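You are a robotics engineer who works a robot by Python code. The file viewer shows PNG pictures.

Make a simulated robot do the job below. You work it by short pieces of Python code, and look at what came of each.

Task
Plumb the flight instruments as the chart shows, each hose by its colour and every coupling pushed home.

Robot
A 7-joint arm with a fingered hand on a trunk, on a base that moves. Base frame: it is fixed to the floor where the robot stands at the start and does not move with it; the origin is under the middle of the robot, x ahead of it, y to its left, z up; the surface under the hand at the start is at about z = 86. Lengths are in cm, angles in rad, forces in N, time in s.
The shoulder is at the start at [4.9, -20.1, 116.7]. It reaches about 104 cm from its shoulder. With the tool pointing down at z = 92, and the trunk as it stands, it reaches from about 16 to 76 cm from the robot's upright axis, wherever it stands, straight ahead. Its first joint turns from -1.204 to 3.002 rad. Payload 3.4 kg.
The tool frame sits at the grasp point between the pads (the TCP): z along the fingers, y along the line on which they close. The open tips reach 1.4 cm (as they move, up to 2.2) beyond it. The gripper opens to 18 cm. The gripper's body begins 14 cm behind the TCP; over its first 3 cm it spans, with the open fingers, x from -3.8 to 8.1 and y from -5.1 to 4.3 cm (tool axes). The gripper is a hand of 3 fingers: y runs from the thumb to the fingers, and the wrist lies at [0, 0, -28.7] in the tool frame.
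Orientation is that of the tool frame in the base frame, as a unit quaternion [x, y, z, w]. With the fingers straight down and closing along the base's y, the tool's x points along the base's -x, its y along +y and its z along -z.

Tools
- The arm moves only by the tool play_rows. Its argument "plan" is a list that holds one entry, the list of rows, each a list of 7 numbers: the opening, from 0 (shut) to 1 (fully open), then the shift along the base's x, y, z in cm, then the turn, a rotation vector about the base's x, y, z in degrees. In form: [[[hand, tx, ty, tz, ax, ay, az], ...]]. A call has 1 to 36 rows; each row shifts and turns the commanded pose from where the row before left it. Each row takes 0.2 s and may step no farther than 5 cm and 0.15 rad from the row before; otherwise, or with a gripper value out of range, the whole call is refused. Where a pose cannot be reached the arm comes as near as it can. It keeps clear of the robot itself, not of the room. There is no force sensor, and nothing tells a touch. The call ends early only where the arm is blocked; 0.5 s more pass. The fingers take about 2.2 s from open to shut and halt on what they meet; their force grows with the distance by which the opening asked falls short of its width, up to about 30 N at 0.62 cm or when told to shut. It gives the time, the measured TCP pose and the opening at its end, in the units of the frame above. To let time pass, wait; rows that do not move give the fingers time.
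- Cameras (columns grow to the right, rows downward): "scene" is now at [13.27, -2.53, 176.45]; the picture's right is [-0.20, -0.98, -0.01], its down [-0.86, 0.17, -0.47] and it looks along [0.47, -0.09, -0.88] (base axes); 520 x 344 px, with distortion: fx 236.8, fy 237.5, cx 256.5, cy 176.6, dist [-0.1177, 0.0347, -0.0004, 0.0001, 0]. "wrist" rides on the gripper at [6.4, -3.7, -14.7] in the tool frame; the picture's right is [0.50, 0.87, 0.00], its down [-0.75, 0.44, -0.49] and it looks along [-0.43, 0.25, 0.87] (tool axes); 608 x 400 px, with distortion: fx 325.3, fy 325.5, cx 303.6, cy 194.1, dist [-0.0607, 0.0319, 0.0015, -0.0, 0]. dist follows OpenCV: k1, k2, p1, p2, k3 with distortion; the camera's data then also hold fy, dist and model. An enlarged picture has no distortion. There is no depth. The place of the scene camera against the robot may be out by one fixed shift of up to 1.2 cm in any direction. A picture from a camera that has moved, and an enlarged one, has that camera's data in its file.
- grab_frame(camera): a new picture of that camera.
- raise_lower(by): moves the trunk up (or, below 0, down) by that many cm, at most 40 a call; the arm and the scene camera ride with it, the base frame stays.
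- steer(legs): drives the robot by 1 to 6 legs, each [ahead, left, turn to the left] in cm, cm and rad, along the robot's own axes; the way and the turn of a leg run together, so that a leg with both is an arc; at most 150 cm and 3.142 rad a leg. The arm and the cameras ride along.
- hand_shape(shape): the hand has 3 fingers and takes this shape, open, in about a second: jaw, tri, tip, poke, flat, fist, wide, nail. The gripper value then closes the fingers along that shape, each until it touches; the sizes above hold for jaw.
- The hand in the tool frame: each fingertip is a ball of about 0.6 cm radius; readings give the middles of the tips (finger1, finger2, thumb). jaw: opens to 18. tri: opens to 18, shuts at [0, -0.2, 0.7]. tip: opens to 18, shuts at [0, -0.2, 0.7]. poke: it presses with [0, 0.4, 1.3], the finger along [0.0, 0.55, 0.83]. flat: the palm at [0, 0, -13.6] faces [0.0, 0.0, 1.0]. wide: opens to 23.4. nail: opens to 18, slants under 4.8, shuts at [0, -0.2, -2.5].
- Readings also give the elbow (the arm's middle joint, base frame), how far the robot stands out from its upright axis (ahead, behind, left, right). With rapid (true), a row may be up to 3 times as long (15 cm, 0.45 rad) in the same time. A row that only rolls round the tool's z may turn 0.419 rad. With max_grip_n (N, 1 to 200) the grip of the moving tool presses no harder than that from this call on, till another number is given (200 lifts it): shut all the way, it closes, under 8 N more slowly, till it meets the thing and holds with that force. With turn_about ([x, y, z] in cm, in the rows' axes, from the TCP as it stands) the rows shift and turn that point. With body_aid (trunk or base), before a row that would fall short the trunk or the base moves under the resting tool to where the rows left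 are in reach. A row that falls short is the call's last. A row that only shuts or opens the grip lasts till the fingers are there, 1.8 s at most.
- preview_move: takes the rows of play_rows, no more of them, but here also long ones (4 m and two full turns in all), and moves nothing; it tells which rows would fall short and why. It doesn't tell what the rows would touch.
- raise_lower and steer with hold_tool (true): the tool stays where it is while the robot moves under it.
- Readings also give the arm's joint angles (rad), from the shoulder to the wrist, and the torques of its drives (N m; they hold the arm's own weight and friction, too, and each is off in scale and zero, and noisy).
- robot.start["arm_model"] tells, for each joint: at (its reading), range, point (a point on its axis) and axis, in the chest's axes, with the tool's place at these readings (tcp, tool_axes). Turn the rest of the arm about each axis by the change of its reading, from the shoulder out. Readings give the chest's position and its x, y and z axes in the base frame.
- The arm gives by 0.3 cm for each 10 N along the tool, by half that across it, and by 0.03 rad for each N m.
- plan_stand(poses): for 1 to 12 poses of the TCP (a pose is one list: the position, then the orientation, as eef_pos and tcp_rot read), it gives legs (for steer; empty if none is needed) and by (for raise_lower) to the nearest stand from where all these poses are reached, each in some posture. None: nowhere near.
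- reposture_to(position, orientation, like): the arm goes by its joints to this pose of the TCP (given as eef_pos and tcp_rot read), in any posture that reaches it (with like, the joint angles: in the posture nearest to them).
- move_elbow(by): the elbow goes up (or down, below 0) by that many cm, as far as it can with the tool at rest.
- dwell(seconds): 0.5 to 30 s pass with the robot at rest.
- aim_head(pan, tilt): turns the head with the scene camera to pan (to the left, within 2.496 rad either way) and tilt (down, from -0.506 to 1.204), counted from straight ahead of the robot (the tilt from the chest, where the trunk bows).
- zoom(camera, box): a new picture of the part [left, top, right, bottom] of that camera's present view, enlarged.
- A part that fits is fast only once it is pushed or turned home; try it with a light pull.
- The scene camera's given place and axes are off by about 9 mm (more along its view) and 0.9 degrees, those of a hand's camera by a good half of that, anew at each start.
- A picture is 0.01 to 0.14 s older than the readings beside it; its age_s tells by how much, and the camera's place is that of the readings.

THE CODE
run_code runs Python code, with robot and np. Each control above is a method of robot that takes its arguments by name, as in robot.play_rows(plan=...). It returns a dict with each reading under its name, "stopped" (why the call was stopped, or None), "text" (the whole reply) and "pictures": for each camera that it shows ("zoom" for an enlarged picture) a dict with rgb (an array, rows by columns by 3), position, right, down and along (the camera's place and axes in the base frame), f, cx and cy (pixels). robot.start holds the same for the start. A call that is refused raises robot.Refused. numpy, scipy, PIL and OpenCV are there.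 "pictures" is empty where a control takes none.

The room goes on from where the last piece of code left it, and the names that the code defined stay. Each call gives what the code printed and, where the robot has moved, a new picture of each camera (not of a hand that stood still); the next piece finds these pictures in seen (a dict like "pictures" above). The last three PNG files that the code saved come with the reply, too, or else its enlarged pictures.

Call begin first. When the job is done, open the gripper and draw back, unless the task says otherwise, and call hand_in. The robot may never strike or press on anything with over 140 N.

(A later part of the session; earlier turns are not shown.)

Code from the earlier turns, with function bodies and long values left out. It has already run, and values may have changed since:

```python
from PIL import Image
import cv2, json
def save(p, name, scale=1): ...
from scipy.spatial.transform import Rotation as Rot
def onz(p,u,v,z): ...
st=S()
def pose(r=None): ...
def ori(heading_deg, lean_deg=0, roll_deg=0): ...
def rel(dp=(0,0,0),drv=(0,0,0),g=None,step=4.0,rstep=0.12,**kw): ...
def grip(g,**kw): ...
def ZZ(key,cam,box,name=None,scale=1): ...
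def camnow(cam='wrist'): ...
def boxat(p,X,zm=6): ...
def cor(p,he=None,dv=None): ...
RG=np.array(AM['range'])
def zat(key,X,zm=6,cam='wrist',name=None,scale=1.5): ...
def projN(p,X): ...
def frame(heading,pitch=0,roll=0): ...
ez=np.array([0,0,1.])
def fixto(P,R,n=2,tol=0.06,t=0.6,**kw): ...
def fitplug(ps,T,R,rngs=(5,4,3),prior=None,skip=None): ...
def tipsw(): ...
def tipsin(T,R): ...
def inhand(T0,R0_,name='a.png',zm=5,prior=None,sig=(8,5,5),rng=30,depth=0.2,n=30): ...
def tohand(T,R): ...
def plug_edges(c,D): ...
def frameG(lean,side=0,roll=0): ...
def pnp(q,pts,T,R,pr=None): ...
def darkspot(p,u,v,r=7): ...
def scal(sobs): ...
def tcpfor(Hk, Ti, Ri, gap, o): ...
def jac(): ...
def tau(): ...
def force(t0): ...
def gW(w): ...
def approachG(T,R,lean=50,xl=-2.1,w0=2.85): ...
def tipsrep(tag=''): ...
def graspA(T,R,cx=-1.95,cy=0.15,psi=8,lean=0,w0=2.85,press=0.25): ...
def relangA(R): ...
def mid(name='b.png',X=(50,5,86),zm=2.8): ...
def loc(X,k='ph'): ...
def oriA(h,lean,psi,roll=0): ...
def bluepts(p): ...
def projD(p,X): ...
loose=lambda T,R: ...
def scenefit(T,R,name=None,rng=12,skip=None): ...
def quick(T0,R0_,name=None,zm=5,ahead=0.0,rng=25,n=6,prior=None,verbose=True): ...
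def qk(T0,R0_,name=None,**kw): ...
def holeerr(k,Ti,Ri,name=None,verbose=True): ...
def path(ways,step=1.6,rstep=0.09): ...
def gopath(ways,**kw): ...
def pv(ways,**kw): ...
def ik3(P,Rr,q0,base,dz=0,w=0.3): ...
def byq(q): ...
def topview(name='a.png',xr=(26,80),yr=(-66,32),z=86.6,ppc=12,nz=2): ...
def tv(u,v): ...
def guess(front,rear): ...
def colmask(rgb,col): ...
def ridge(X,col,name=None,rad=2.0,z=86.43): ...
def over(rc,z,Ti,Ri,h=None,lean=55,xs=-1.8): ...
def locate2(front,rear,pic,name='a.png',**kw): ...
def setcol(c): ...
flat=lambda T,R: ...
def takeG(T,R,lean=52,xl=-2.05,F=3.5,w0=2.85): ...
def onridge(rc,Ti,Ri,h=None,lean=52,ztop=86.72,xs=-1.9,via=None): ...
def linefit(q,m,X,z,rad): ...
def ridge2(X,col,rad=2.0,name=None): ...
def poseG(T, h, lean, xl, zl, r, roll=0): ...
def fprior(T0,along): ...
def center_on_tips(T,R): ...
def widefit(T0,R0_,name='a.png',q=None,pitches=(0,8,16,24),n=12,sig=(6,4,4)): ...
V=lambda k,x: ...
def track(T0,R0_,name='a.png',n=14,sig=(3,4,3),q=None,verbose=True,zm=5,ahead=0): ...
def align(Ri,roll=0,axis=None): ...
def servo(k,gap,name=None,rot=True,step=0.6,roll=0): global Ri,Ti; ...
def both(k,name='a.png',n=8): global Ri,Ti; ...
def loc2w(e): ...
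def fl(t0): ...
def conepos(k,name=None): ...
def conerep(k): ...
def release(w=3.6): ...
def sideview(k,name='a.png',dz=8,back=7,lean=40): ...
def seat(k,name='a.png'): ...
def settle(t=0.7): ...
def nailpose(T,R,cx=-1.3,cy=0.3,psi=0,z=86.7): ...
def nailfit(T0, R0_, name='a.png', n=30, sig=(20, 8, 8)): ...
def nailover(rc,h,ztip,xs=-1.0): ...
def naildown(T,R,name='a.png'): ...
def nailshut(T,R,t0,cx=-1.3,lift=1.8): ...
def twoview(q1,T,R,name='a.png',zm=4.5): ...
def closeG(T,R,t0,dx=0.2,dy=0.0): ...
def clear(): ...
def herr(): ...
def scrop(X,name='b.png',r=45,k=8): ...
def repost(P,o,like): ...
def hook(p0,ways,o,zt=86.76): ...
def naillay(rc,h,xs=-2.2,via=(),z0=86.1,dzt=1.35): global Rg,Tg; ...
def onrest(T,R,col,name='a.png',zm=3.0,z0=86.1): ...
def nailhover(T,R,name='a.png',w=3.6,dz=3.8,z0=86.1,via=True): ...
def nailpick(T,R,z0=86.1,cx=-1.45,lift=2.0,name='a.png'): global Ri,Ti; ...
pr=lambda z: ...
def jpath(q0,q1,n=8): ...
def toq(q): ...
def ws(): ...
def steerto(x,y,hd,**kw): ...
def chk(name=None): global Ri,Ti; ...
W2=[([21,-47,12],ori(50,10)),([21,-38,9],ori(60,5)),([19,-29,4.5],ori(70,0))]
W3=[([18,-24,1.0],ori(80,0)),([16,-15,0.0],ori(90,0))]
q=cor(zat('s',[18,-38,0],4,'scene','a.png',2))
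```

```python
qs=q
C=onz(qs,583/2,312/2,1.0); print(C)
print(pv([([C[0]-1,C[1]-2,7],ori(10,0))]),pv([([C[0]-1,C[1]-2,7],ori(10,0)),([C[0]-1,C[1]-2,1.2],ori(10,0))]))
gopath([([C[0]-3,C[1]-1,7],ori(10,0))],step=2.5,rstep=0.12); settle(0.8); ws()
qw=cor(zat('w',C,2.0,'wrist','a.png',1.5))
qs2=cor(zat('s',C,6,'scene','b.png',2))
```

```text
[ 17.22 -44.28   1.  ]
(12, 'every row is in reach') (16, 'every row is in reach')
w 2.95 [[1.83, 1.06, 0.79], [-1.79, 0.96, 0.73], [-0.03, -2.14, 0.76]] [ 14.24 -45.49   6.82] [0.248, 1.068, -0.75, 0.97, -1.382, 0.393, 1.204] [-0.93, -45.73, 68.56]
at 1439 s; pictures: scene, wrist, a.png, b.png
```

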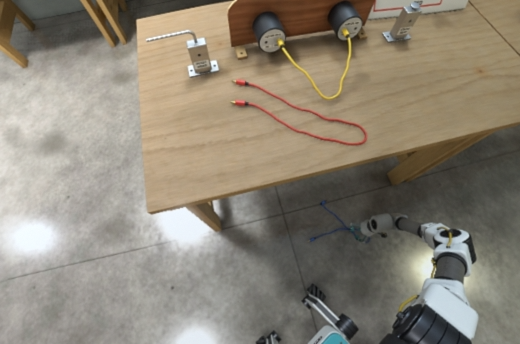

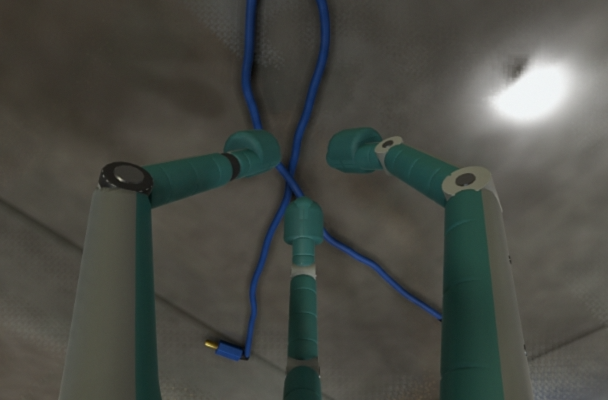

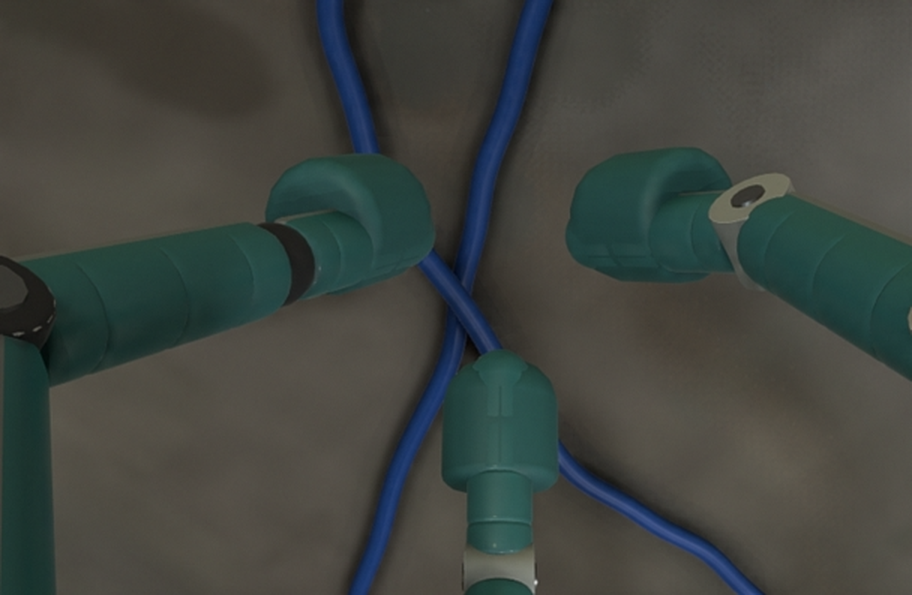

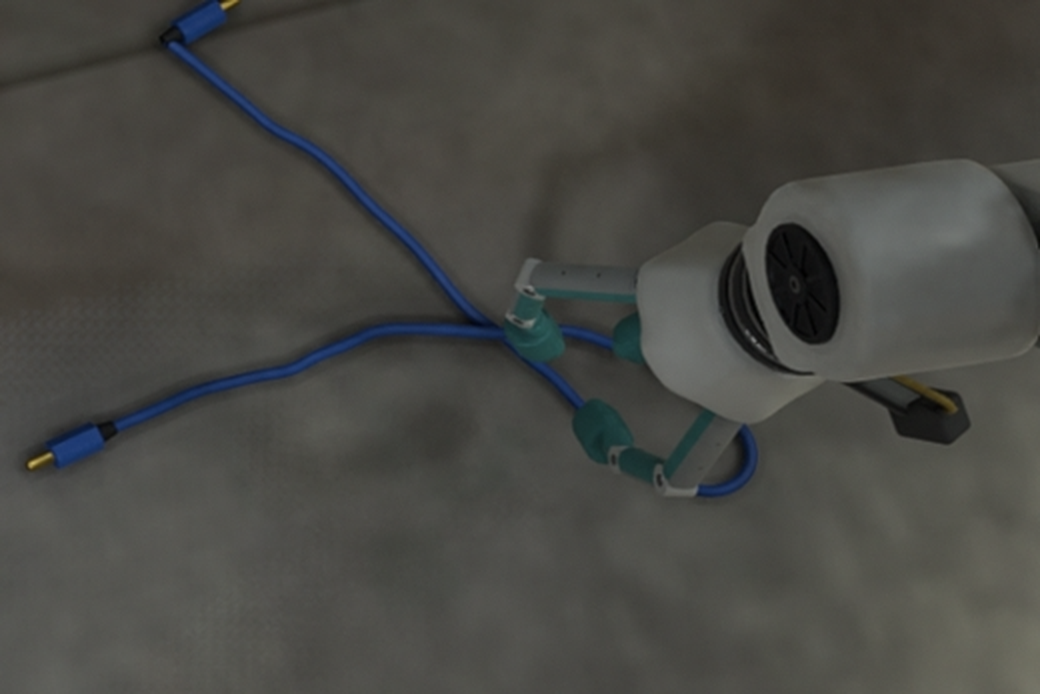

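```python
def cline(q,col,X,d,ss,z,half=1.2):
    # centre line of a hose seen in q, back-projected at height z: lateral offsets at stations ss along d from X
    m=cv2.morphologyEx(colmask(q['rgb'],col).astype(np.uint8),cv2.MORPH_CLOSE,np.ones((3,3),np.uint8)).astype(np.float32)
    n=np.cross(ez,d); ls=np.arange(-half,half,0.02); out=[]
    for s in ss:
        P=np.array([X[0],X[1],z])+d*s+ls[:,None]*n; uv=projN(q,P).astype(np.float32)
        v=cv2.remap(m,uv[:,0:1],uv[:,1:2],cv2.INTER_LINEAR)[:,0]>0.5
        lab,k=ndi.label(v)
        if k==0: out.append((np.nan,0)); continue
        c=[(abs(ls[lab==i].mean()),ls[lab==i].mean(),(lab==i).sum()*0.02) for i in range(1,k+1)]; c.sort(); out.append(c[0][1:])
    return np.array(out)
import scipy.ndimage as ndi
V=[]
for P in ([C[0]-6,C[1]+5.5,8],[C[0]+4,C[1]+4,8]):
    gopath([(P,ori(30,0))],step=2.5,rstep=0.12); settle(0.8)
    V.append(cor(zat('w',C,2.5,'wrist')))
Image.fromarray(np.vstack([V[0]['rgb'],V[1]['rgb']])).save('a.png'); ws()
```

```text
w 2.95 [[1.83, 1.06, 0.79], [-1.79, 0.96, 0.73], [-0.03, -2.14, 0.76]] [ 21.07 -40.19   8.18] [0.48, 1.084, -0.86, 1.0, -1.573, 0.508, 1.087] [3.43, -43.87, 68.26]
at 1443 s; pictures: scene, wrist, a.png
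```

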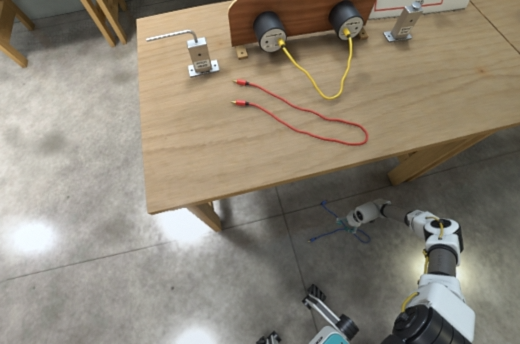

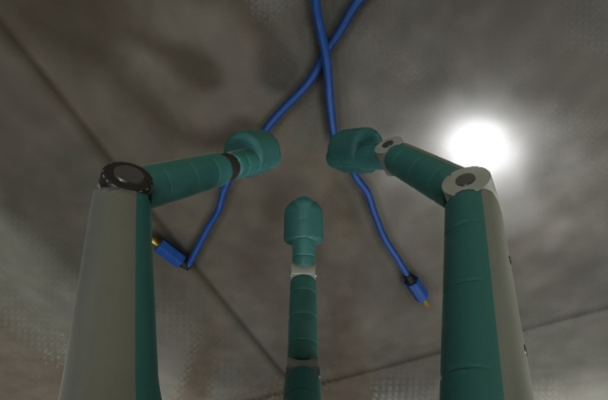

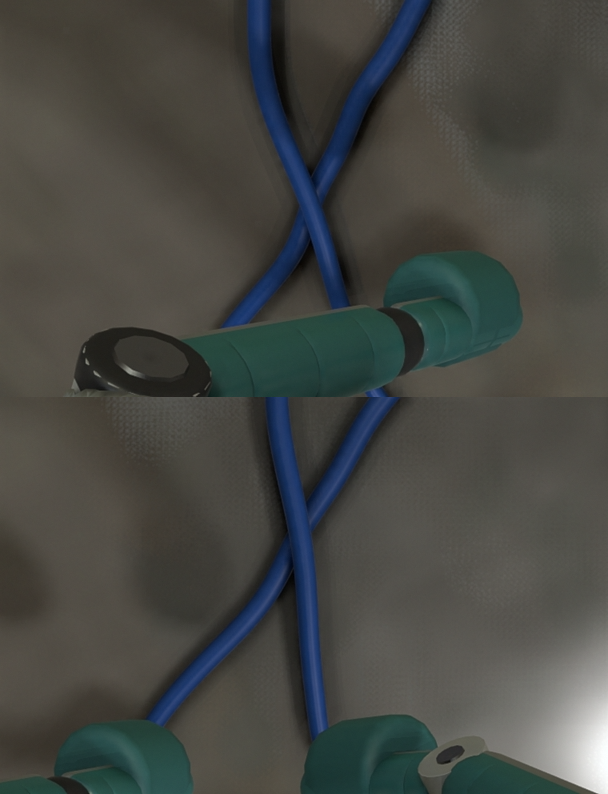

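```python
C0=onz(V[0],311,205,0.9); C1=onz(V[1],304,535-400,0.9); print(C0,C1)
Cc=(C0+C1)/2
def stereo_line(V,col,X,h,ss,half=1.0):
    d=frame(h)[:,0]; n=np.cross(ez,d); out=[]
    A=[[cline(q,col,X,d,ss,z,half) for z in (0.3+X[2]-0.9,1.1+X[2]-0.9)] for q in V]
    for i,s in enumerate(ss):
        e0=A[0][0][i,0]-A[1][0][i,0]; e1=A[0][1][i,0]-A[1][1][i,0]; t=e0/(e0-e1+1e-9)
        l=A[0][0][i,0]+t*(A[0][1][i,0]-A[0][0][i,0]); print('s',s,'lat %.2f z %.2f'%(l,0.3+X[2]-0.9+0.8*t),'w',A[0][1][i,1].round(2),A[1][1][i,1].round(2))
        out.append([s,l,0.3+X[2]-0.9+0.8*t])
    return np.array(out)
a=onz(V[0],262,60,0.8); b=onz(V[0],340,300,0.9); hU=np.degrees(np.arctan2(*(b-a)[1::-1])); print('hU',hU)
U=stereo_line(V,'blue',Cc,hU,[-4,-3.5,-3,-2.5,-2,2,2.5,3,3.5])
a=onz(V[0],372,80,0.35); b=onz(V[0],245,312,0.35); hL=np.degrees(np.arctan2(*(b-a)[1::-1])); print('hL',hL)
L=stereo_line(V,'blue',Cc,hL,[-4,-3.5,-3,-2.5,-2,2,2.5,3,3.5])
```

```text
[ 17.27 -44.17   0.9 ] [ 17.09 -44.4    0.9 ]
hU 69.49662370329897
s -4 lat nan z nan w 0.62 0.0
s -3.5 lat nan z nan w 0.62 0.0
s -3 lat -0.27 z 0.85 w 0.6 0.56
s -2.5 lat -0.27 z 0.90 w 0.6 0.56
s -2 lat -0.25 z 0.88 w 0.62 0.56
s 2 lat -0.13 z 0.83 w 0.6 0.58
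s 2.5 lat -0.16 z 0.83 w 0.58 0.58
s 3 lat -0.18 z 0.82 w 0.62 0.58
s 3.5 lat nan z nan w 0.0 0.6
hL 24.56056792379485
s -4 lat nan z nan w 0.56 0.0
s -3.5 lat -0.29 z 0.05 w 0.54 0.56
s -3 lat -0.30 z 0.13 w 0.58 0.56
s -2.5 lat -0.23 z 0.11 w 0.56 0.56
s -2 lat -0.17 z 0.23 w 0.58 0.56
s 2 lat 0.14 z 0.11 w 0.56 0.58
s 2.5 lat 0.13 z -0.04 w 0.56 0.56
s 3 lat 0.08 z 0.09 w 0.58 0.6
s 3.5 lat -0.02 z 0.05 w 0.56 0.58
at 1443 s; pictures: none, as the robot has not moved
```

```python
d=frame(hU)[:,0]; n=np.cross(ez,d)
G=Cc+d*-3.0+n*-0.27; print(G)
o=ori(10); grip(gW(2.6),max_grip_n=20)
P=G-n*0.3; P[2]=0.62+0.75
fixto(P+[0,0,3.5],o,1,step=2); fixto(P+[0,0,1.3],o,2,step=0.8)
qw=cor(zat('w',G,3.5,'wrist'))
print(cline(qw,'blue',Cc,d,[-5,-4.5,-4,-3,-2.5,-2],0.87))
print((tipsw()-Cc)@np.c_[d,n,ez]+[0,0,0.9]); save(qw,'a.png',1.5); ws()
```

```text
[ 16.39 -47.19   0.9 ]
[[ 0.34  0.58]
 [ 0.16  0.58]
 [-0.01  0.56]
 [-0.19  0.56]
 [-0.2   0.58]
 [-0.18  0.58]]
[[-2.91  1.55  2.13]
 [-1.23 -1.45  2.08]
 [-4.55 -1.34  2.01]]
w 2.57 [[1.7, 0.99, 0.65], [-1.74, 0.93, 0.69], [0.03, -1.88, 0.75]] [ 16.56 -47.16   2.77] [0.38, 0.885, -0.693, 0.627, -1.234, 0.496, 0.846] [-0.53, -40.96, 62.54]
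at 1451 s; pictures: scene, wrist, a.png
```

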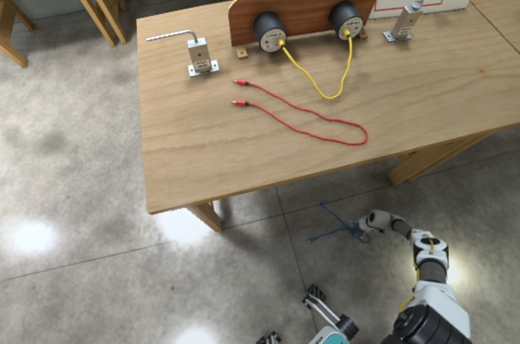

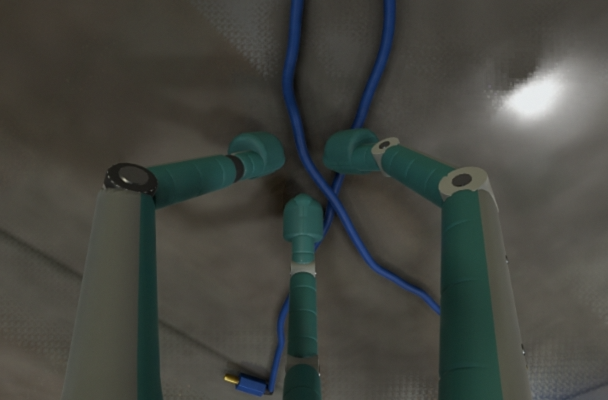

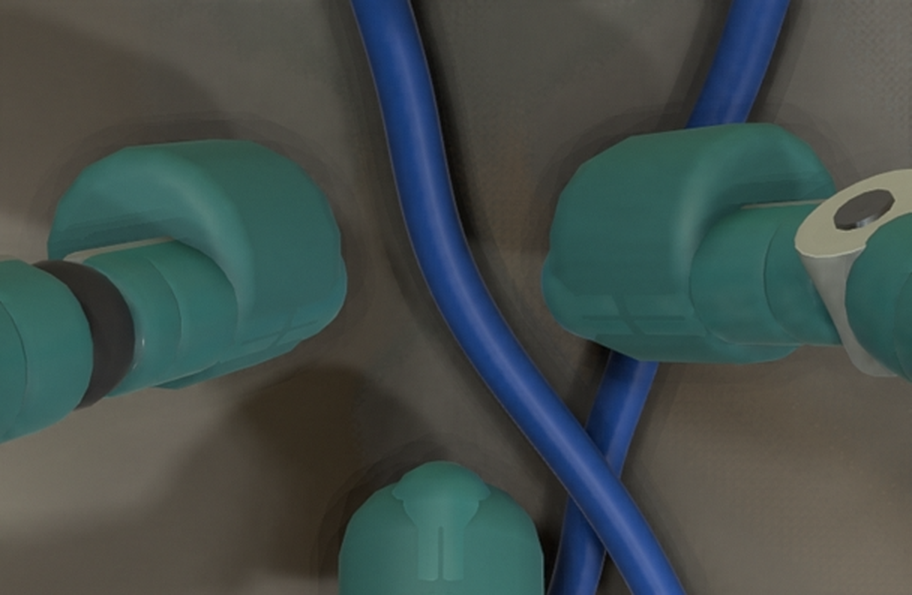

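```python
t0=tau()
rel([0,0,0.85-tipsw()[:,2].mean()],step=0.35); settle(0.5); print(tipsw()[:,2],force(t0))
for i in range(5):
    rel([0,0,-0.12],step=0.15); settle(0.5); Fz=force(t0); print(tipsw()[:,2],Fz)
    if Fz[2]>2.5: break
grip(0.0,max_grip_n=7); settle(0.8); ws(); print(force(t0),tipsw()[:,2])
qw=cor(zat('w',G,3.5,'wrist','a.png'))
```

```text
[0.86 0.82 0.74] [-0.72 -0.16  2.8 ]
[0.83 0.77 0.7 ] [-1.12  0.12  3.98]
w 0.07 [[0.99, 0.42, 0.83], [-0.58, 0.07, 0.81], [-0.03, -0.7, 0.65]] [ 16.71 -47.24   1.46] [0.424, 0.827, -0.677, 0.524, -1.211, 0.515, 0.759] [-0.33, -39.41, 61.01]
[0.52 0.38 5.79] [0.63 0.65 0.8 ]
at 1456 s; pictures: scene, wrist, a.png
```

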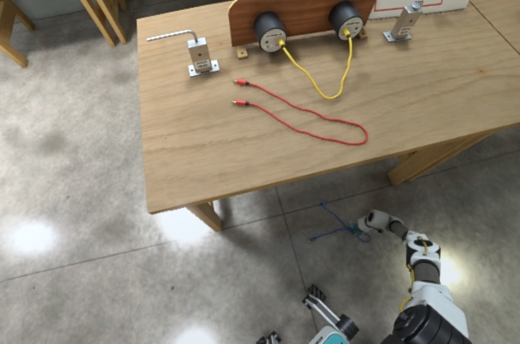

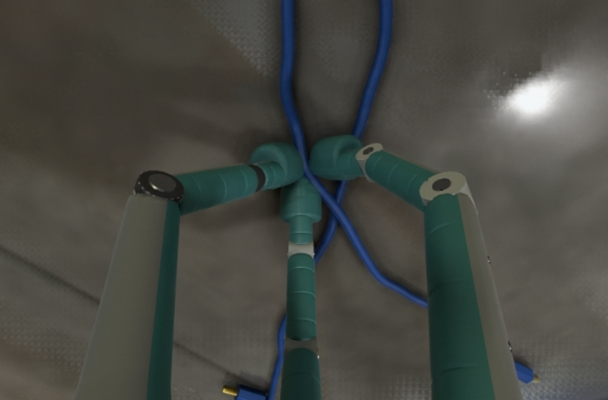

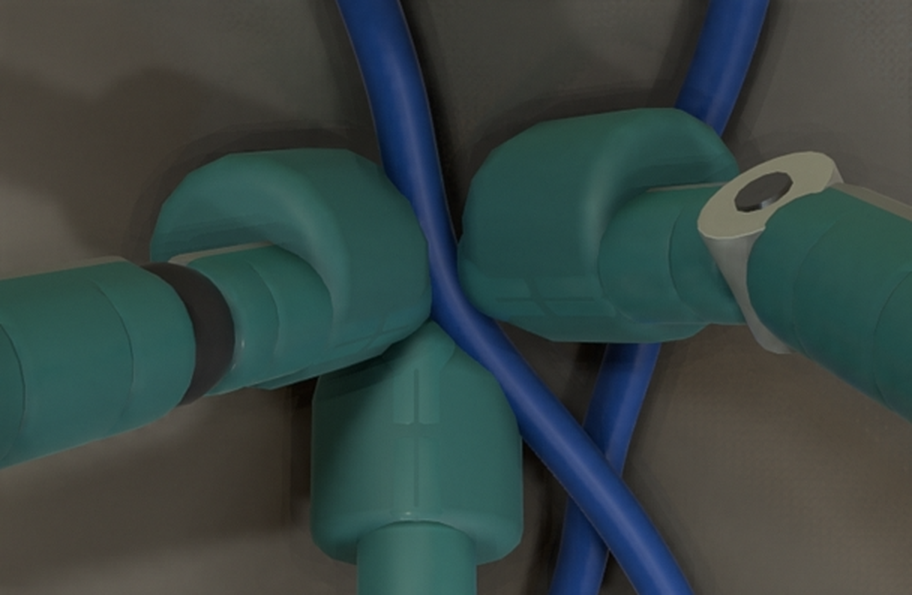

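```python
rel([0,0,4],step=0.8); settle(1.0); ws()
q1=cor(zat('w',tipsw().mean(0),4,'wrist'))
grip(0.0,max_grip_n=15); settle(2.0); ws()
q2=cor(zat('w',tipsw().mean(0),4,'wrist'))
Image.fromarray(np.vstack([q1['rgb'],q2['rgb']])).save('a.png')
```

```text
w 0.06 [[0.99, 0.42, 0.83], [-0.58, 0.07, 0.81], [-0.03, -0.7, 0.65]] [ 16.63 -47.35   5.43] [0.318, 0.99, -0.719, 0.791, -1.258, 0.466, 0.981] [-0.81, -43.84, 65.85]
w 0.02 [[0.91, 0.37, 0.86], [-0.53, 0.08, 0.65], [-0.09, -0.55, 0.69]] [ 16.63 -47.35   5.42] [0.318, 0.99, -0.719, 0.791, -1.258, 0.466, 0.981] [-0.81, -43.84, 65.85]
at 1461 s; pictures: scene, wrist, a.png
```

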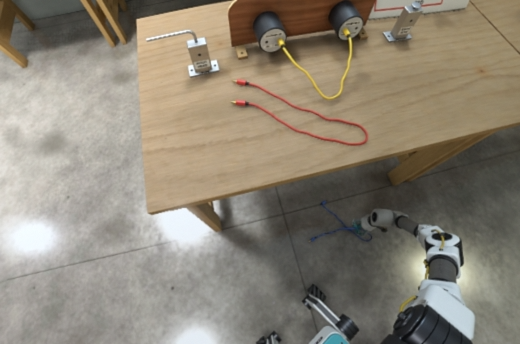

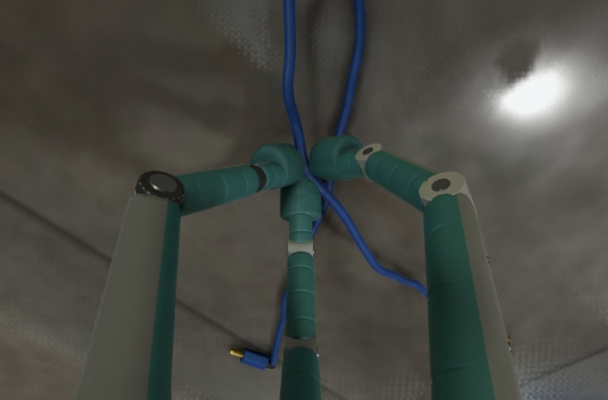

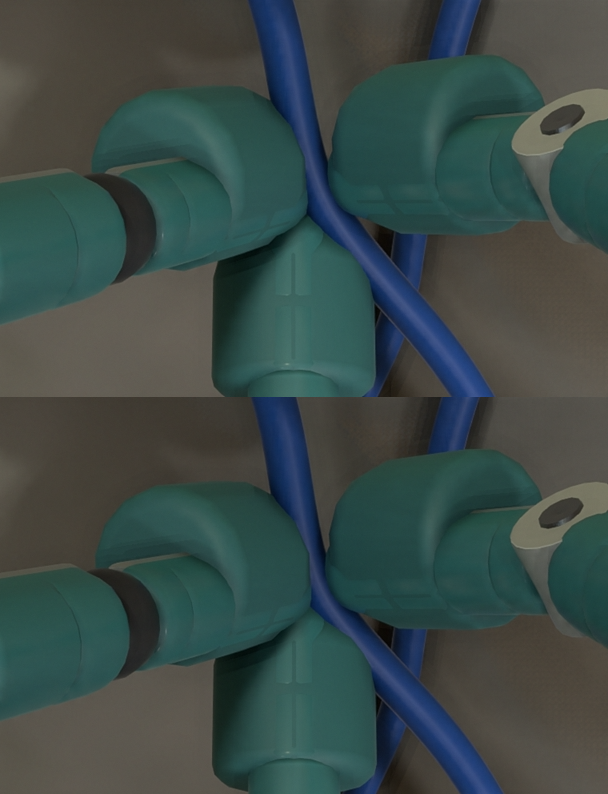

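```python
rel([0,0,6],step=1.2); settle(1.0); ws()
q1=cor(zat('w',tipsw().mean(0),6,'wrist'))
settle(12.0); ws()
q2=cor(zat('w',tipsw().mean(0),6,'wrist'))
Image.fromarray(np.vstack([q1['rgb'],q2['rgb']])).save('a.png')
qs=cor(zat('s',pose()[0],6,'scene','b.png',2))
```

```text
w 0.02 [[0.89, 0.51, 0.8], [-0.53, 0.08, 0.65], [-0.09, -0.55, 0.69]] [ 16.54 -47.2   11.47] [0.199, 1.199, -0.74, 1.072, -1.274, 0.407, 1.187] [0.44, -47.55, 72.43]
w 0.02 [[0.89, 0.51, 0.8], [-0.53, 0.08, 0.65], [-0.09, -0.55, 0.69]] [ 16.54 -47.2   11.47] [0.199, 1.199, -0.74, 1.073, -1.274, 0.407, 1.187] [0.44, -47.55, 72.43]
at 1476 s; pictures: scene, wrist, a.png, b.png
```

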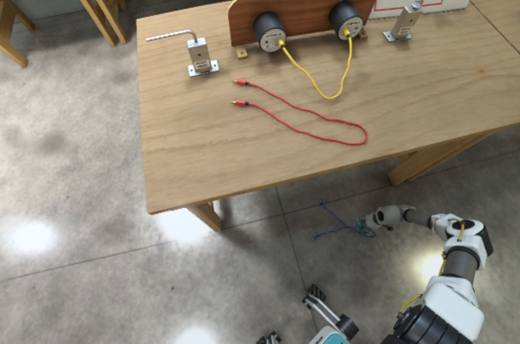

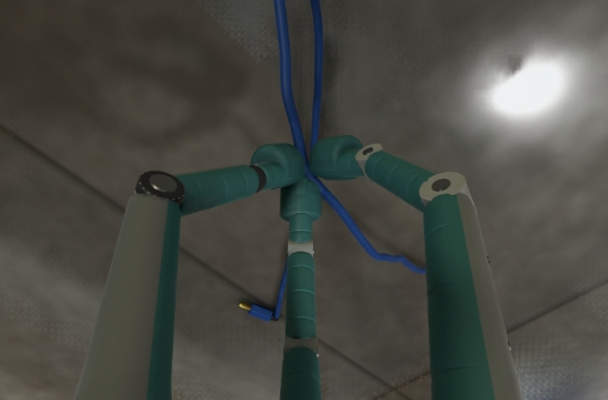

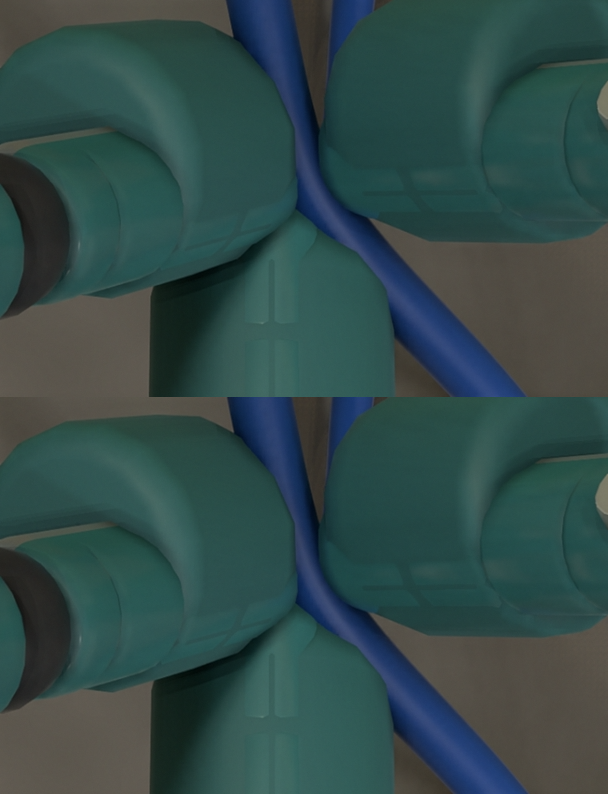

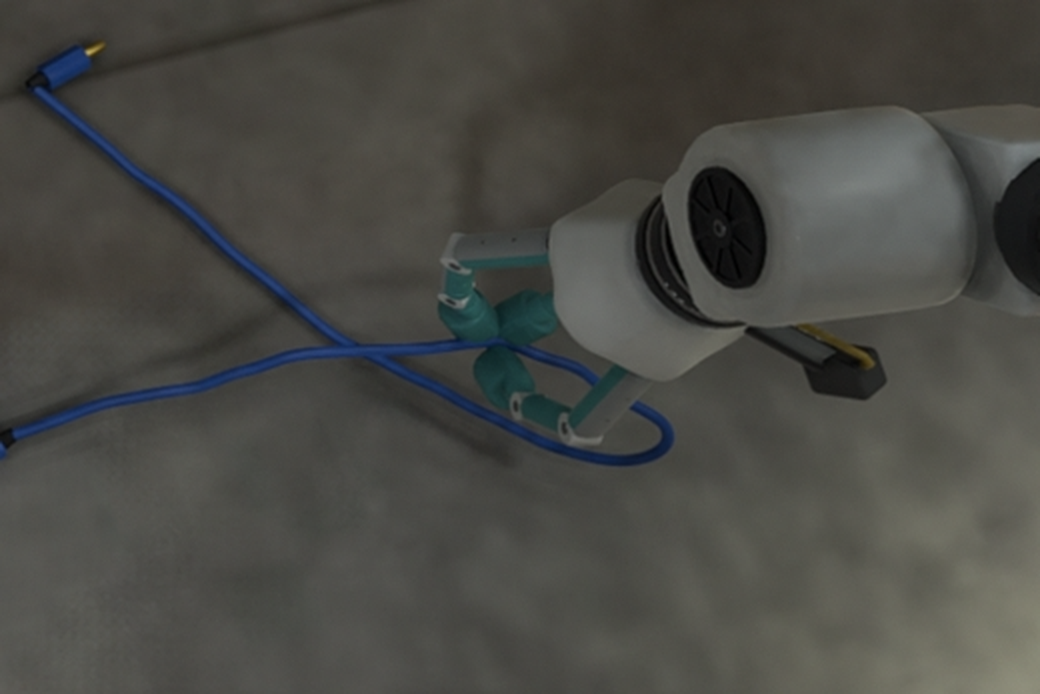

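```python
box=boxat(cor(camnow('wrist')),tipsw().mean(0),6)
def vis():
    q=ZZ('v','wrist',box); m=colmask(q['rgb'],'blue'); return q,m
m1=colmask(q1['rgb'],'blue'); m2=colmask(q2['rgb'],'blue')
def prof(m): return [ (int(np.nonzero(m[v])[0].min()),int(np.nonzero(m[v])[0].max())) if m[v].any() else None for v in (130,160,190,220,250,280,310,350,390)]
print(prof(m1)); print(prof(m2))
rel([0,0,4],step=1.0); settle(10); q3,m3=vis(); print(prof(m3)); ws()
save(q3,'a.png',1.5)
```

```text
[(295, 312), (295, 318), (298, 329), (311, 365), (354, 392), (380, 420), (390, 448), (410, 485), (448, 520)]
[(295, 312), (296, 318), (297, 330), (313, 368), (358, 395), (382, 422), (390, 450), (413, 487), (450, 522)]
[(295, 312), (295, 318), (298, 330), (313, 369), (359, 394), (385, 422), (391, 450), (413, 488), (452, 523)]
w 0.02 [[0.89, 0.51, 0.8], [-0.53, 0.08, 0.65], [-0.09, -0.55, 0.69]] [ 16.59 -47.24  15.33] [0.113, 1.326, -0.733, 1.215, -1.236, 0.361, 1.255] [2.13, -48.73, 77.39]
at 1487 s; pictures: scene, wrist, a.png
```

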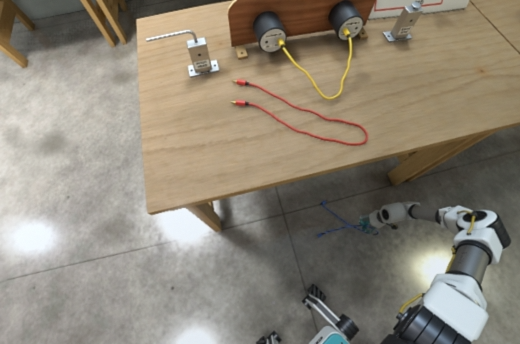

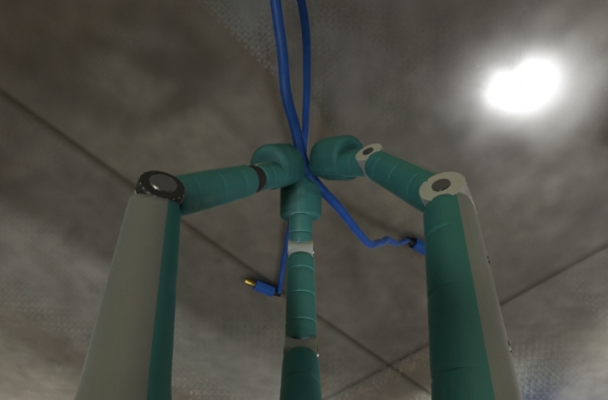

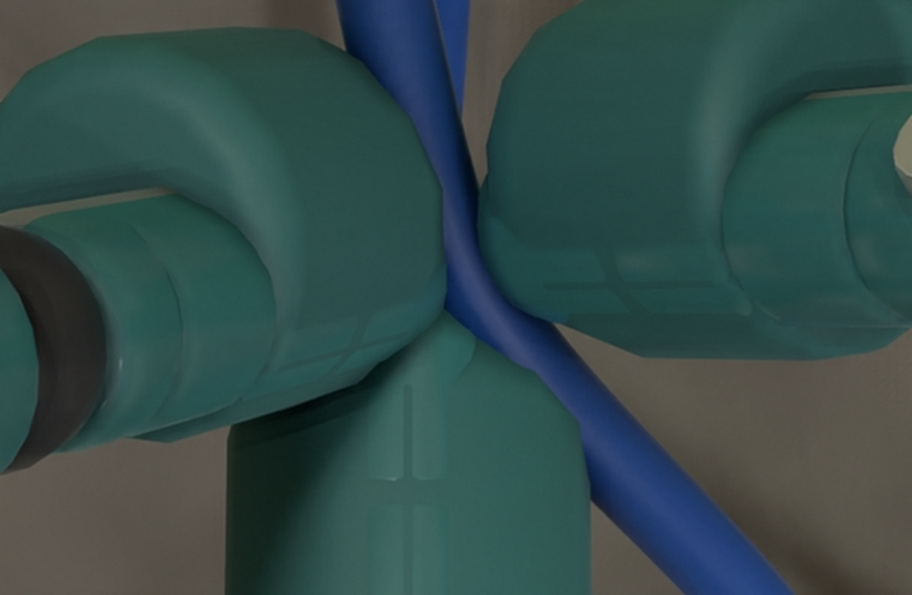

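```python
gopath([([10,-46,28],ori(10,0))],step=1.5); settle(1.0); q4,m4=vis(); print(prof(m4)); ws()
settle(15); q5,m5=vis(); print(prof(m5)); ws()
Image.fromarray(np.vstack([q4['rgb'],q5['rgb']])).save('a.png')
qs=cor(zat('s',pose()[0]-[0,0,10],4,'scene','b.png',2))
```

```text
[(296, 312), (296, 318), (299, 330), (315, 359), (362, 607), (386, 607), (55, 598), (47, 607), (46, 604)]
w 0.02 [[0.89, 0.51, 0.8], [-0.51, -0.03, 0.59], [-0.09, -0.55, 0.69]] [ 10.   -46.03  28.15] [0.585, 1.768, -1.581, 1.785, -0.639, -0.026, 0.86] [5.61, -49.12, 92.53]
[(296, 312), (296, 320), (299, 330), (314, 359), (363, 585), (386, 578), (55, 579), (47, 594), (47, 592)]
w 0.02 [[0.89, 0.51, 0.8], [-0.51, -0.03, 0.59], [-0.09, -0.55, 0.69]] [  9.99 -46.03  28.14] [0.585, 1.768, -1.581, 1.785, -0.639, -0.026, 0.86] [5.61, -49.12, 92.53]
at 1507 s; pictures: scene, wrist, a.png, b.png
```

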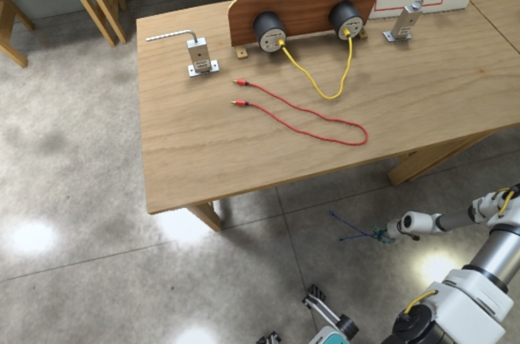

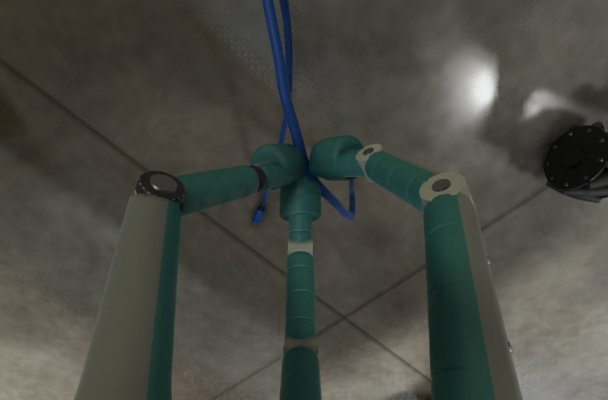

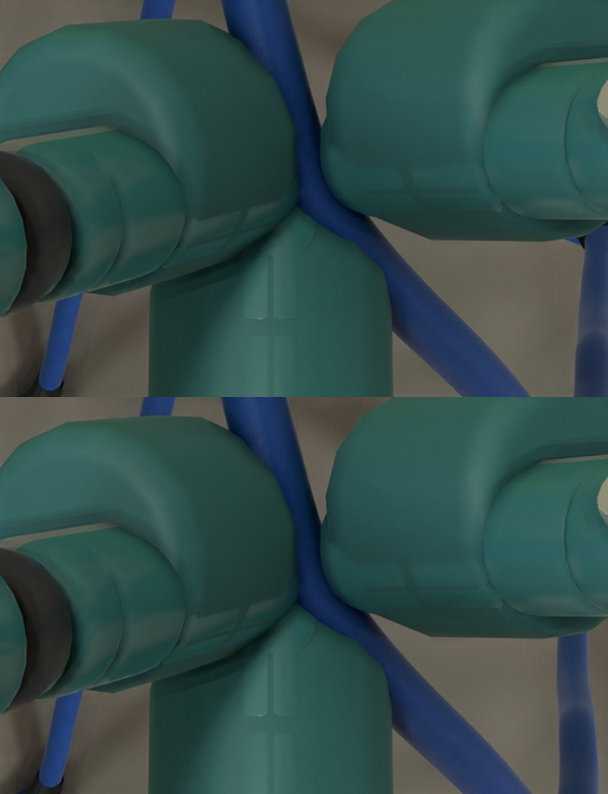

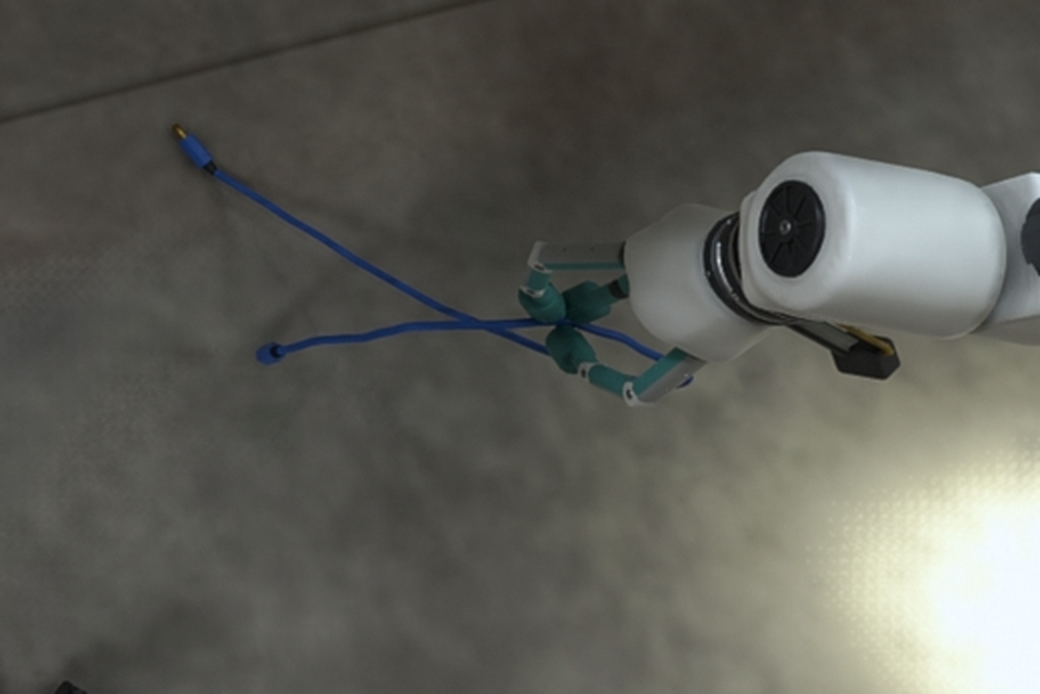

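```python
print({k:v for k,v in st.last.items() if k not in('pictures','text')})
gopath([([6,-46,34],ori(10,20))],step=1.5); settle(0.5); ws()
r=robot.raise_lower(by=28); st.last=r; print(r['text']); settle(0.5); ws()
q6,m6=vis(); save(q6,'a.png',1.0)
```

```text
{'stopped': None, 't': 1506.8, 'eef_pos': [9.99, -46.03, 28.14], 'tcp_rot': [-0.088, 0.996, 0.002, 0.0], 'grip_width': 0.02, 'shape': 'jaw', 'fingertips': [[0.89, 0.51, 0.8], [-0.51, -0.03, 0.59], [-0.09, -0.55, 0.69]], 'joint angles': [0.585, 1.768, -1.581, 1.785, -0.639, -0.026, 0.86], 'joint torques': [-0.29, 20.61, 1.73, 0.3, -0.15, 0.08, 0.17], 'elbow': [5.61, -49.12, 92.53], 'trunk travel left (down, up)': [-0.3, 53.9], 'robot x, y, heading': [-33.95, -2.37, 0.401], 'stands out': [62.7, 28.6, 26.3, 67.5], 'chest position': [-18.09, 3.63, 89.46], 'chest axes': [[0.7643, 0.3277, -0.5553], [-0.39, 0.9208, 0.0066], [0.5135, 0.2115, 0.8316]], 'head pan, tilt': [-0.75, 1.199]}
w 0.02 [[0.89, 0.51, 0.8], [-0.51, -0.03, 0.59], [-0.09, -0.55, 0.69]] [  6.04 -46.    33.9 ] [1.883, 2.321, -2.541, 1.887, -1.26, 0.065, 0.864] [-20.75, -50.58, 92.74]
t: 1513.8
eef_pos: [6.08, -46.02, 61.98]
tcp_rot: [-0.084, 0.98, 0.012, 0.177]
grip_width: 0.02
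shape: jaw
fingertips: [[0.89, 0.51, 0.8], [-0.51, -0.03, 0.59], [-0.09, -0.55, 0.69]]
joint angles: [0.873, 1.868, -2.176, 1.946, -0.703, -0.251, 0.742]
joint torques: [-2.87, 13.39, 4.25, 1.52, -0.24, -0.19, 0.21]
elbow: [-14.0, -56.57, 122.36]
trunk travel left (down, up): [-28.3, 25.9]
robot x, y, heading: [-33.96, -2.37, 0.401]
stands out: [29.2, 28.8, 26.3, 65.8]
chest position: [-31.12, -1.89, 117.56]
chest axes: [[0.917, 0.389, -0.0887], [-0.39, 0.9208, 0.0064], [0.0842, 0.0287, 0.996]]
head pan, tilt: [-0.75, 1.199]
w 0.02 [[0.89, 0.51, 0.8], [-0.51, -0.03, 0.59], [-0.09, -0.55, 0.69]] [  6.06 -46.02  62.02] [0.871, 1.869, -2.175, 1.948, -0.703, -0.251, 0.742] [-14.07, -56.57, 122.38]
at 1516 s; pictures: scene, wrist, a.png
```

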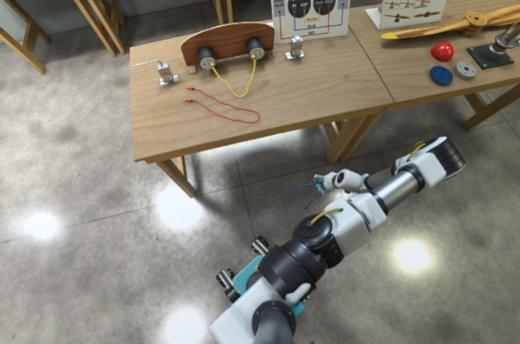

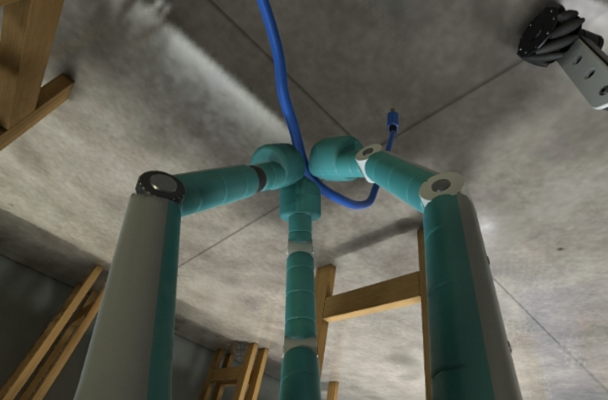

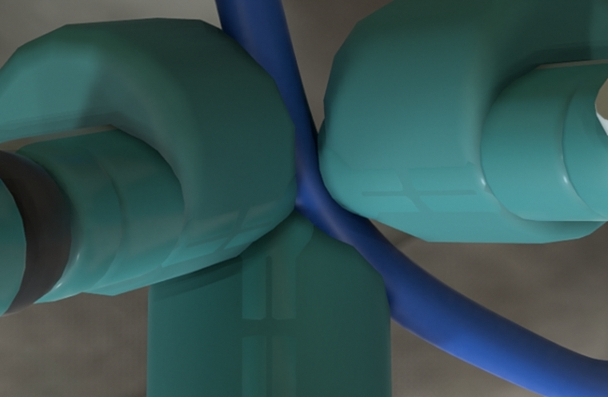

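```python
r=robot.raise_lower(by=18); st.last=r; settle(0.5); ws(); print(st.last['chest position'],RG)
for h,l in ((30,70),(40,60),(10,70),(20,50)):
    print(h,l,pv([([10,-52,105],ori((10+h)/2,(20+l)/2+10)),([14,-56,137],ori(h,l))],step=3,rstep=0.1))
```

```text
w 0.02 [[0.89, 0.51, 0.8], [-0.51, -0.03, 0.59], [-0.09, -0.55, 0.69]] [  5.92 -46.04  79.92] [0.553, 1.817, -1.943, 1.941, -0.668, -0.272, 0.785] [-13.39, -56.89, 140.43]
[-33.51, -3.03, 135.67] [[-1.15  2.97]
 [-0.4   2.57]
 [-2.57  2.57]
 [ 0.03  2.51]
 [-2.86  2.86]
 [-2.01  2.01]
 [-3.    3.  ]]
30 70 (20, 'every row is in reach')
40 60 (20, 'every row is in reach')
10 70 (20, 'would fall short: row 18, 19, 20 (row 18: joint 2, 6 at its end (1 is at the shoulder); short by 3.0 cm and 0.017 rad; another posture of the arm reaches the last pose; with body_aid the robot looks for a place from which the rows are in reach)')
20 50 (20, 'would fall short: row 15, 16, 17, 18, 19, 20 (row 15: joint 1, 2, 6 at its end (1 is at the shoulder); short by 2.0 cm and 0.0 rad; another posture of the arm reaches the last pose; with body_aid the robot looks for a place from which the rows are in reach)')
at 1525 s; pictures: scene, wrist
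```

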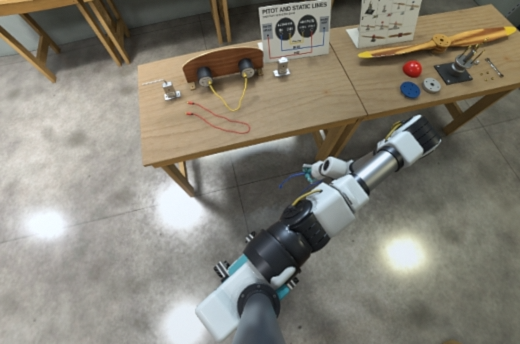

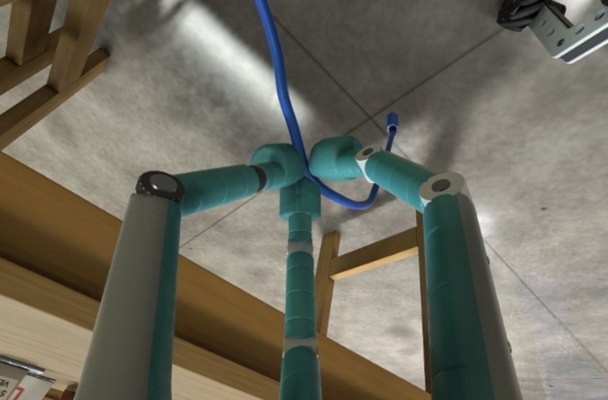

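```python
def oriL(hl,l): return ori(hl,l)*Rot.from_euler('z',-30,degrees=True)
Wl=[([10,-52,105],oriL(5,50)),([14,-56,137],oriL(25,70))]
print(pv(Wl,step=3,rstep=0.1))
if gopath(Wl,step=2.5,rstep=0.08):
    settle(1.0); ws()
    st.last=robot.aim_head(pan=-1.0,tilt=0.8); settle(0.5)
    q6,m6=vis(); save(q6,'a.png',1.0); save(camnow('scene'),'b.png',2)
```

```text
(20, 'every row is in reach')
w 0.02 [[0.75, 0.51, 0.71], [-0.51, -0.03, 0.59], [-0.09, -0.55, 0.69]] [ 14.24 -55.93 136.71] [-0.51, 2.578, -1.871, 1.672, -1.478, -1.988, 1.974] [-1.76, -35.85, 163.11]
at 1539 s; pictures: scene, wrist, a.png, b.png
```

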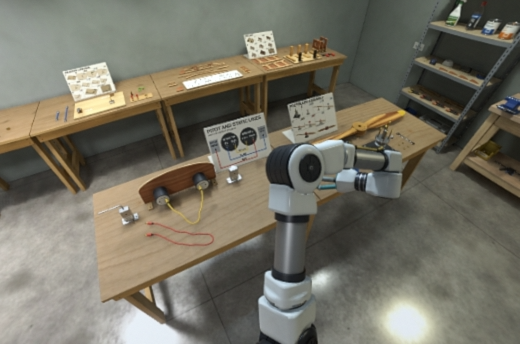

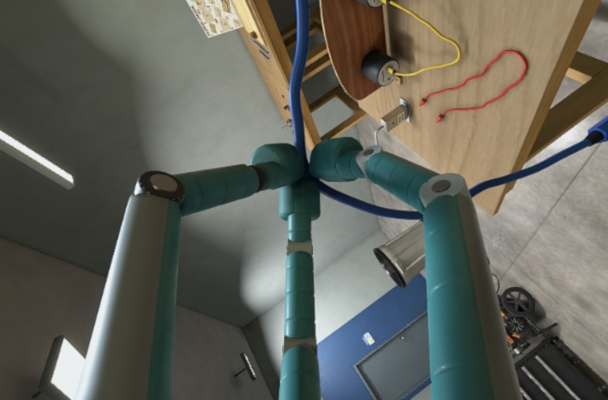

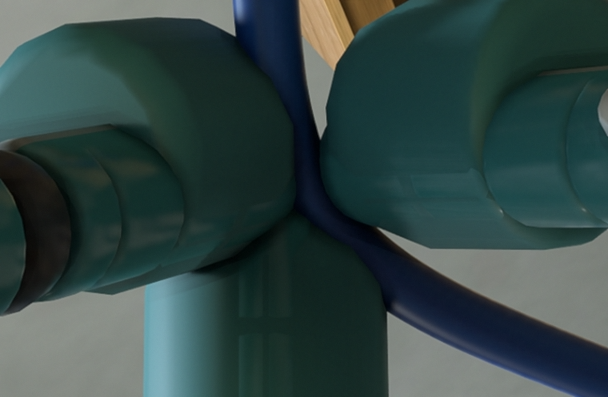

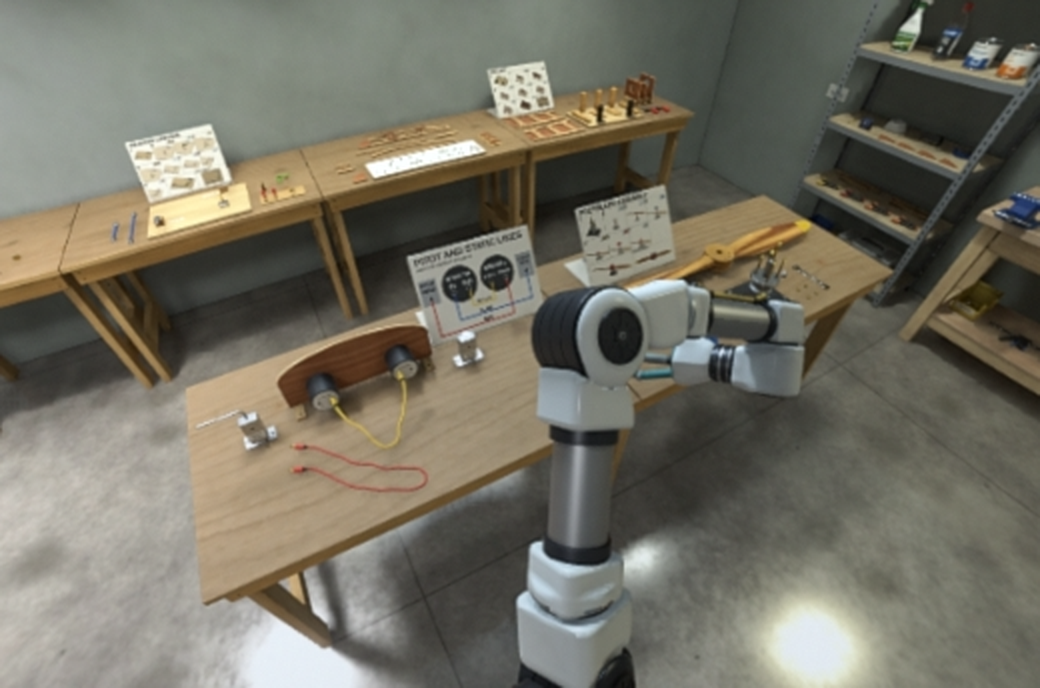

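```python
Wl=[([30,-54,139],oriL(15,70)),([47,-52,139],oriL(0,70))]
print(pv(Wl,step=2,rstep=0.1))
if gopath(Wl,step=2.0,rstep=0.08):
    settle(1.0); ws()
    save(camnow('scene'),'b.png',2)
```

```text
(18, 'would fall short: row 1, 2, 3, 4, 5, 6, 7, 8, 9, 10, 11, 12, 13, 14, 15, 16, 17, 18 (row 1: joint 2, 6 at its end (1 is at the shoulder); short by 0.7 cm and 0.017 rad; another posture of the arm reaches the last pose; with body_aid the robot looks for a place from which the rows are in reach)')
would fall short: row 1, 2, 3, 4, 5, 6, 7, 8, 9, 10, 11, 12, 13, 14, 15, 16, 17, 18 (row 1: joint 2, 6 at its end (1 is at the shoulder); short by 0.7 cm and 0.017 rad; another posture of the arm reaches the last pose; with body_aid the robot looks for a place from which the rows are in reach)
at 1539 s; pictures: scene, wrist
```

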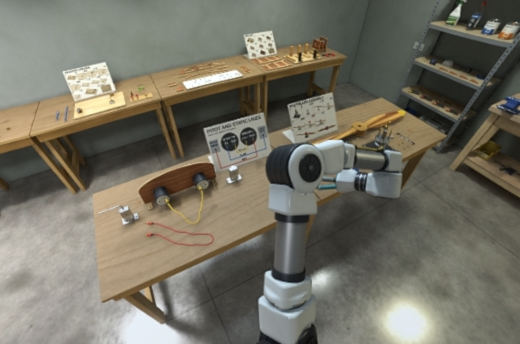

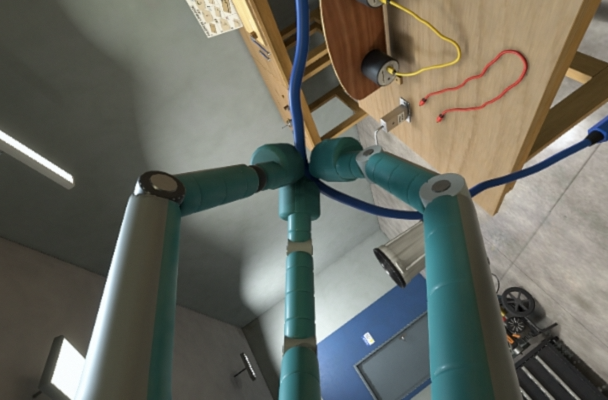

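```python
for Wl in ([([22,-62,137],oriL(0,65)),([45,-56,137],oriL(-15,60))],
           [([18,-66,137],oriL(-10,65)),([45,-56,137],oriL(-30,60))],
           [([20,-60,135],oriL(5,50)),([45,-56,135],oriL(-20,50))],
           [([20,-60,137],oriL(0,80)),([45,-56,137],oriL(-20,85))]):
    print(pv(Wl,step=2,rstep=0.1))
```

```text
(17, 'would fall short: row 2, 3, 4, 5, 6, 7, 8, 9, 10, 11, 12, 13, 14, 15, 16, 17 (row 2: joint 2, 6 at its end (1 is at the shoulder); short by 1.9 cm and 0.087 rad; another posture of the arm reaches the last pose; with body_aid the robot looks for a place from which the rows are in reach)')
(22, 'would fall short: row 8, 9, 10, 11, 12, 13, 14, 15, 16, 17, 18, 19, 20, 21, 22 (row 8: joint 1, 2, 6 at its end (1 is at the shoulder); short by 2.1 cm and 0.035 rad; another posture of the arm reaches the last pose; with body_aid the robot looks for a place from which the rows are in reach)')
(18, 'would fall short: row 1, 2, 3, 4, 5, 6, 7, 8, 9, 10, 11, 12, 13, 14, 15, 16, 17, 18 (row 1: joint 2, 6 at its end (1 is at the shoulder); short by 0.7 cm and 0.052 rad; another posture of the arm reaches the last pose; with body_aid the robot looks for a place from which the rows are in reach)')
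(18, 'would fall short: row 3, 4, 5, 6, 7, 8, 9, 10, 11, 12, 13, 14, 15, 16, 17, 18 (row 3: joint 2, 6 at its end (1 is at the shoulder); short by 1.4 cm and 0.087 rad; another posture of the arm reaches the last pose; with body_aid the robot looks for a place from which the rows are in reach)')
at 1539 s; pictures: scene, wrist
```

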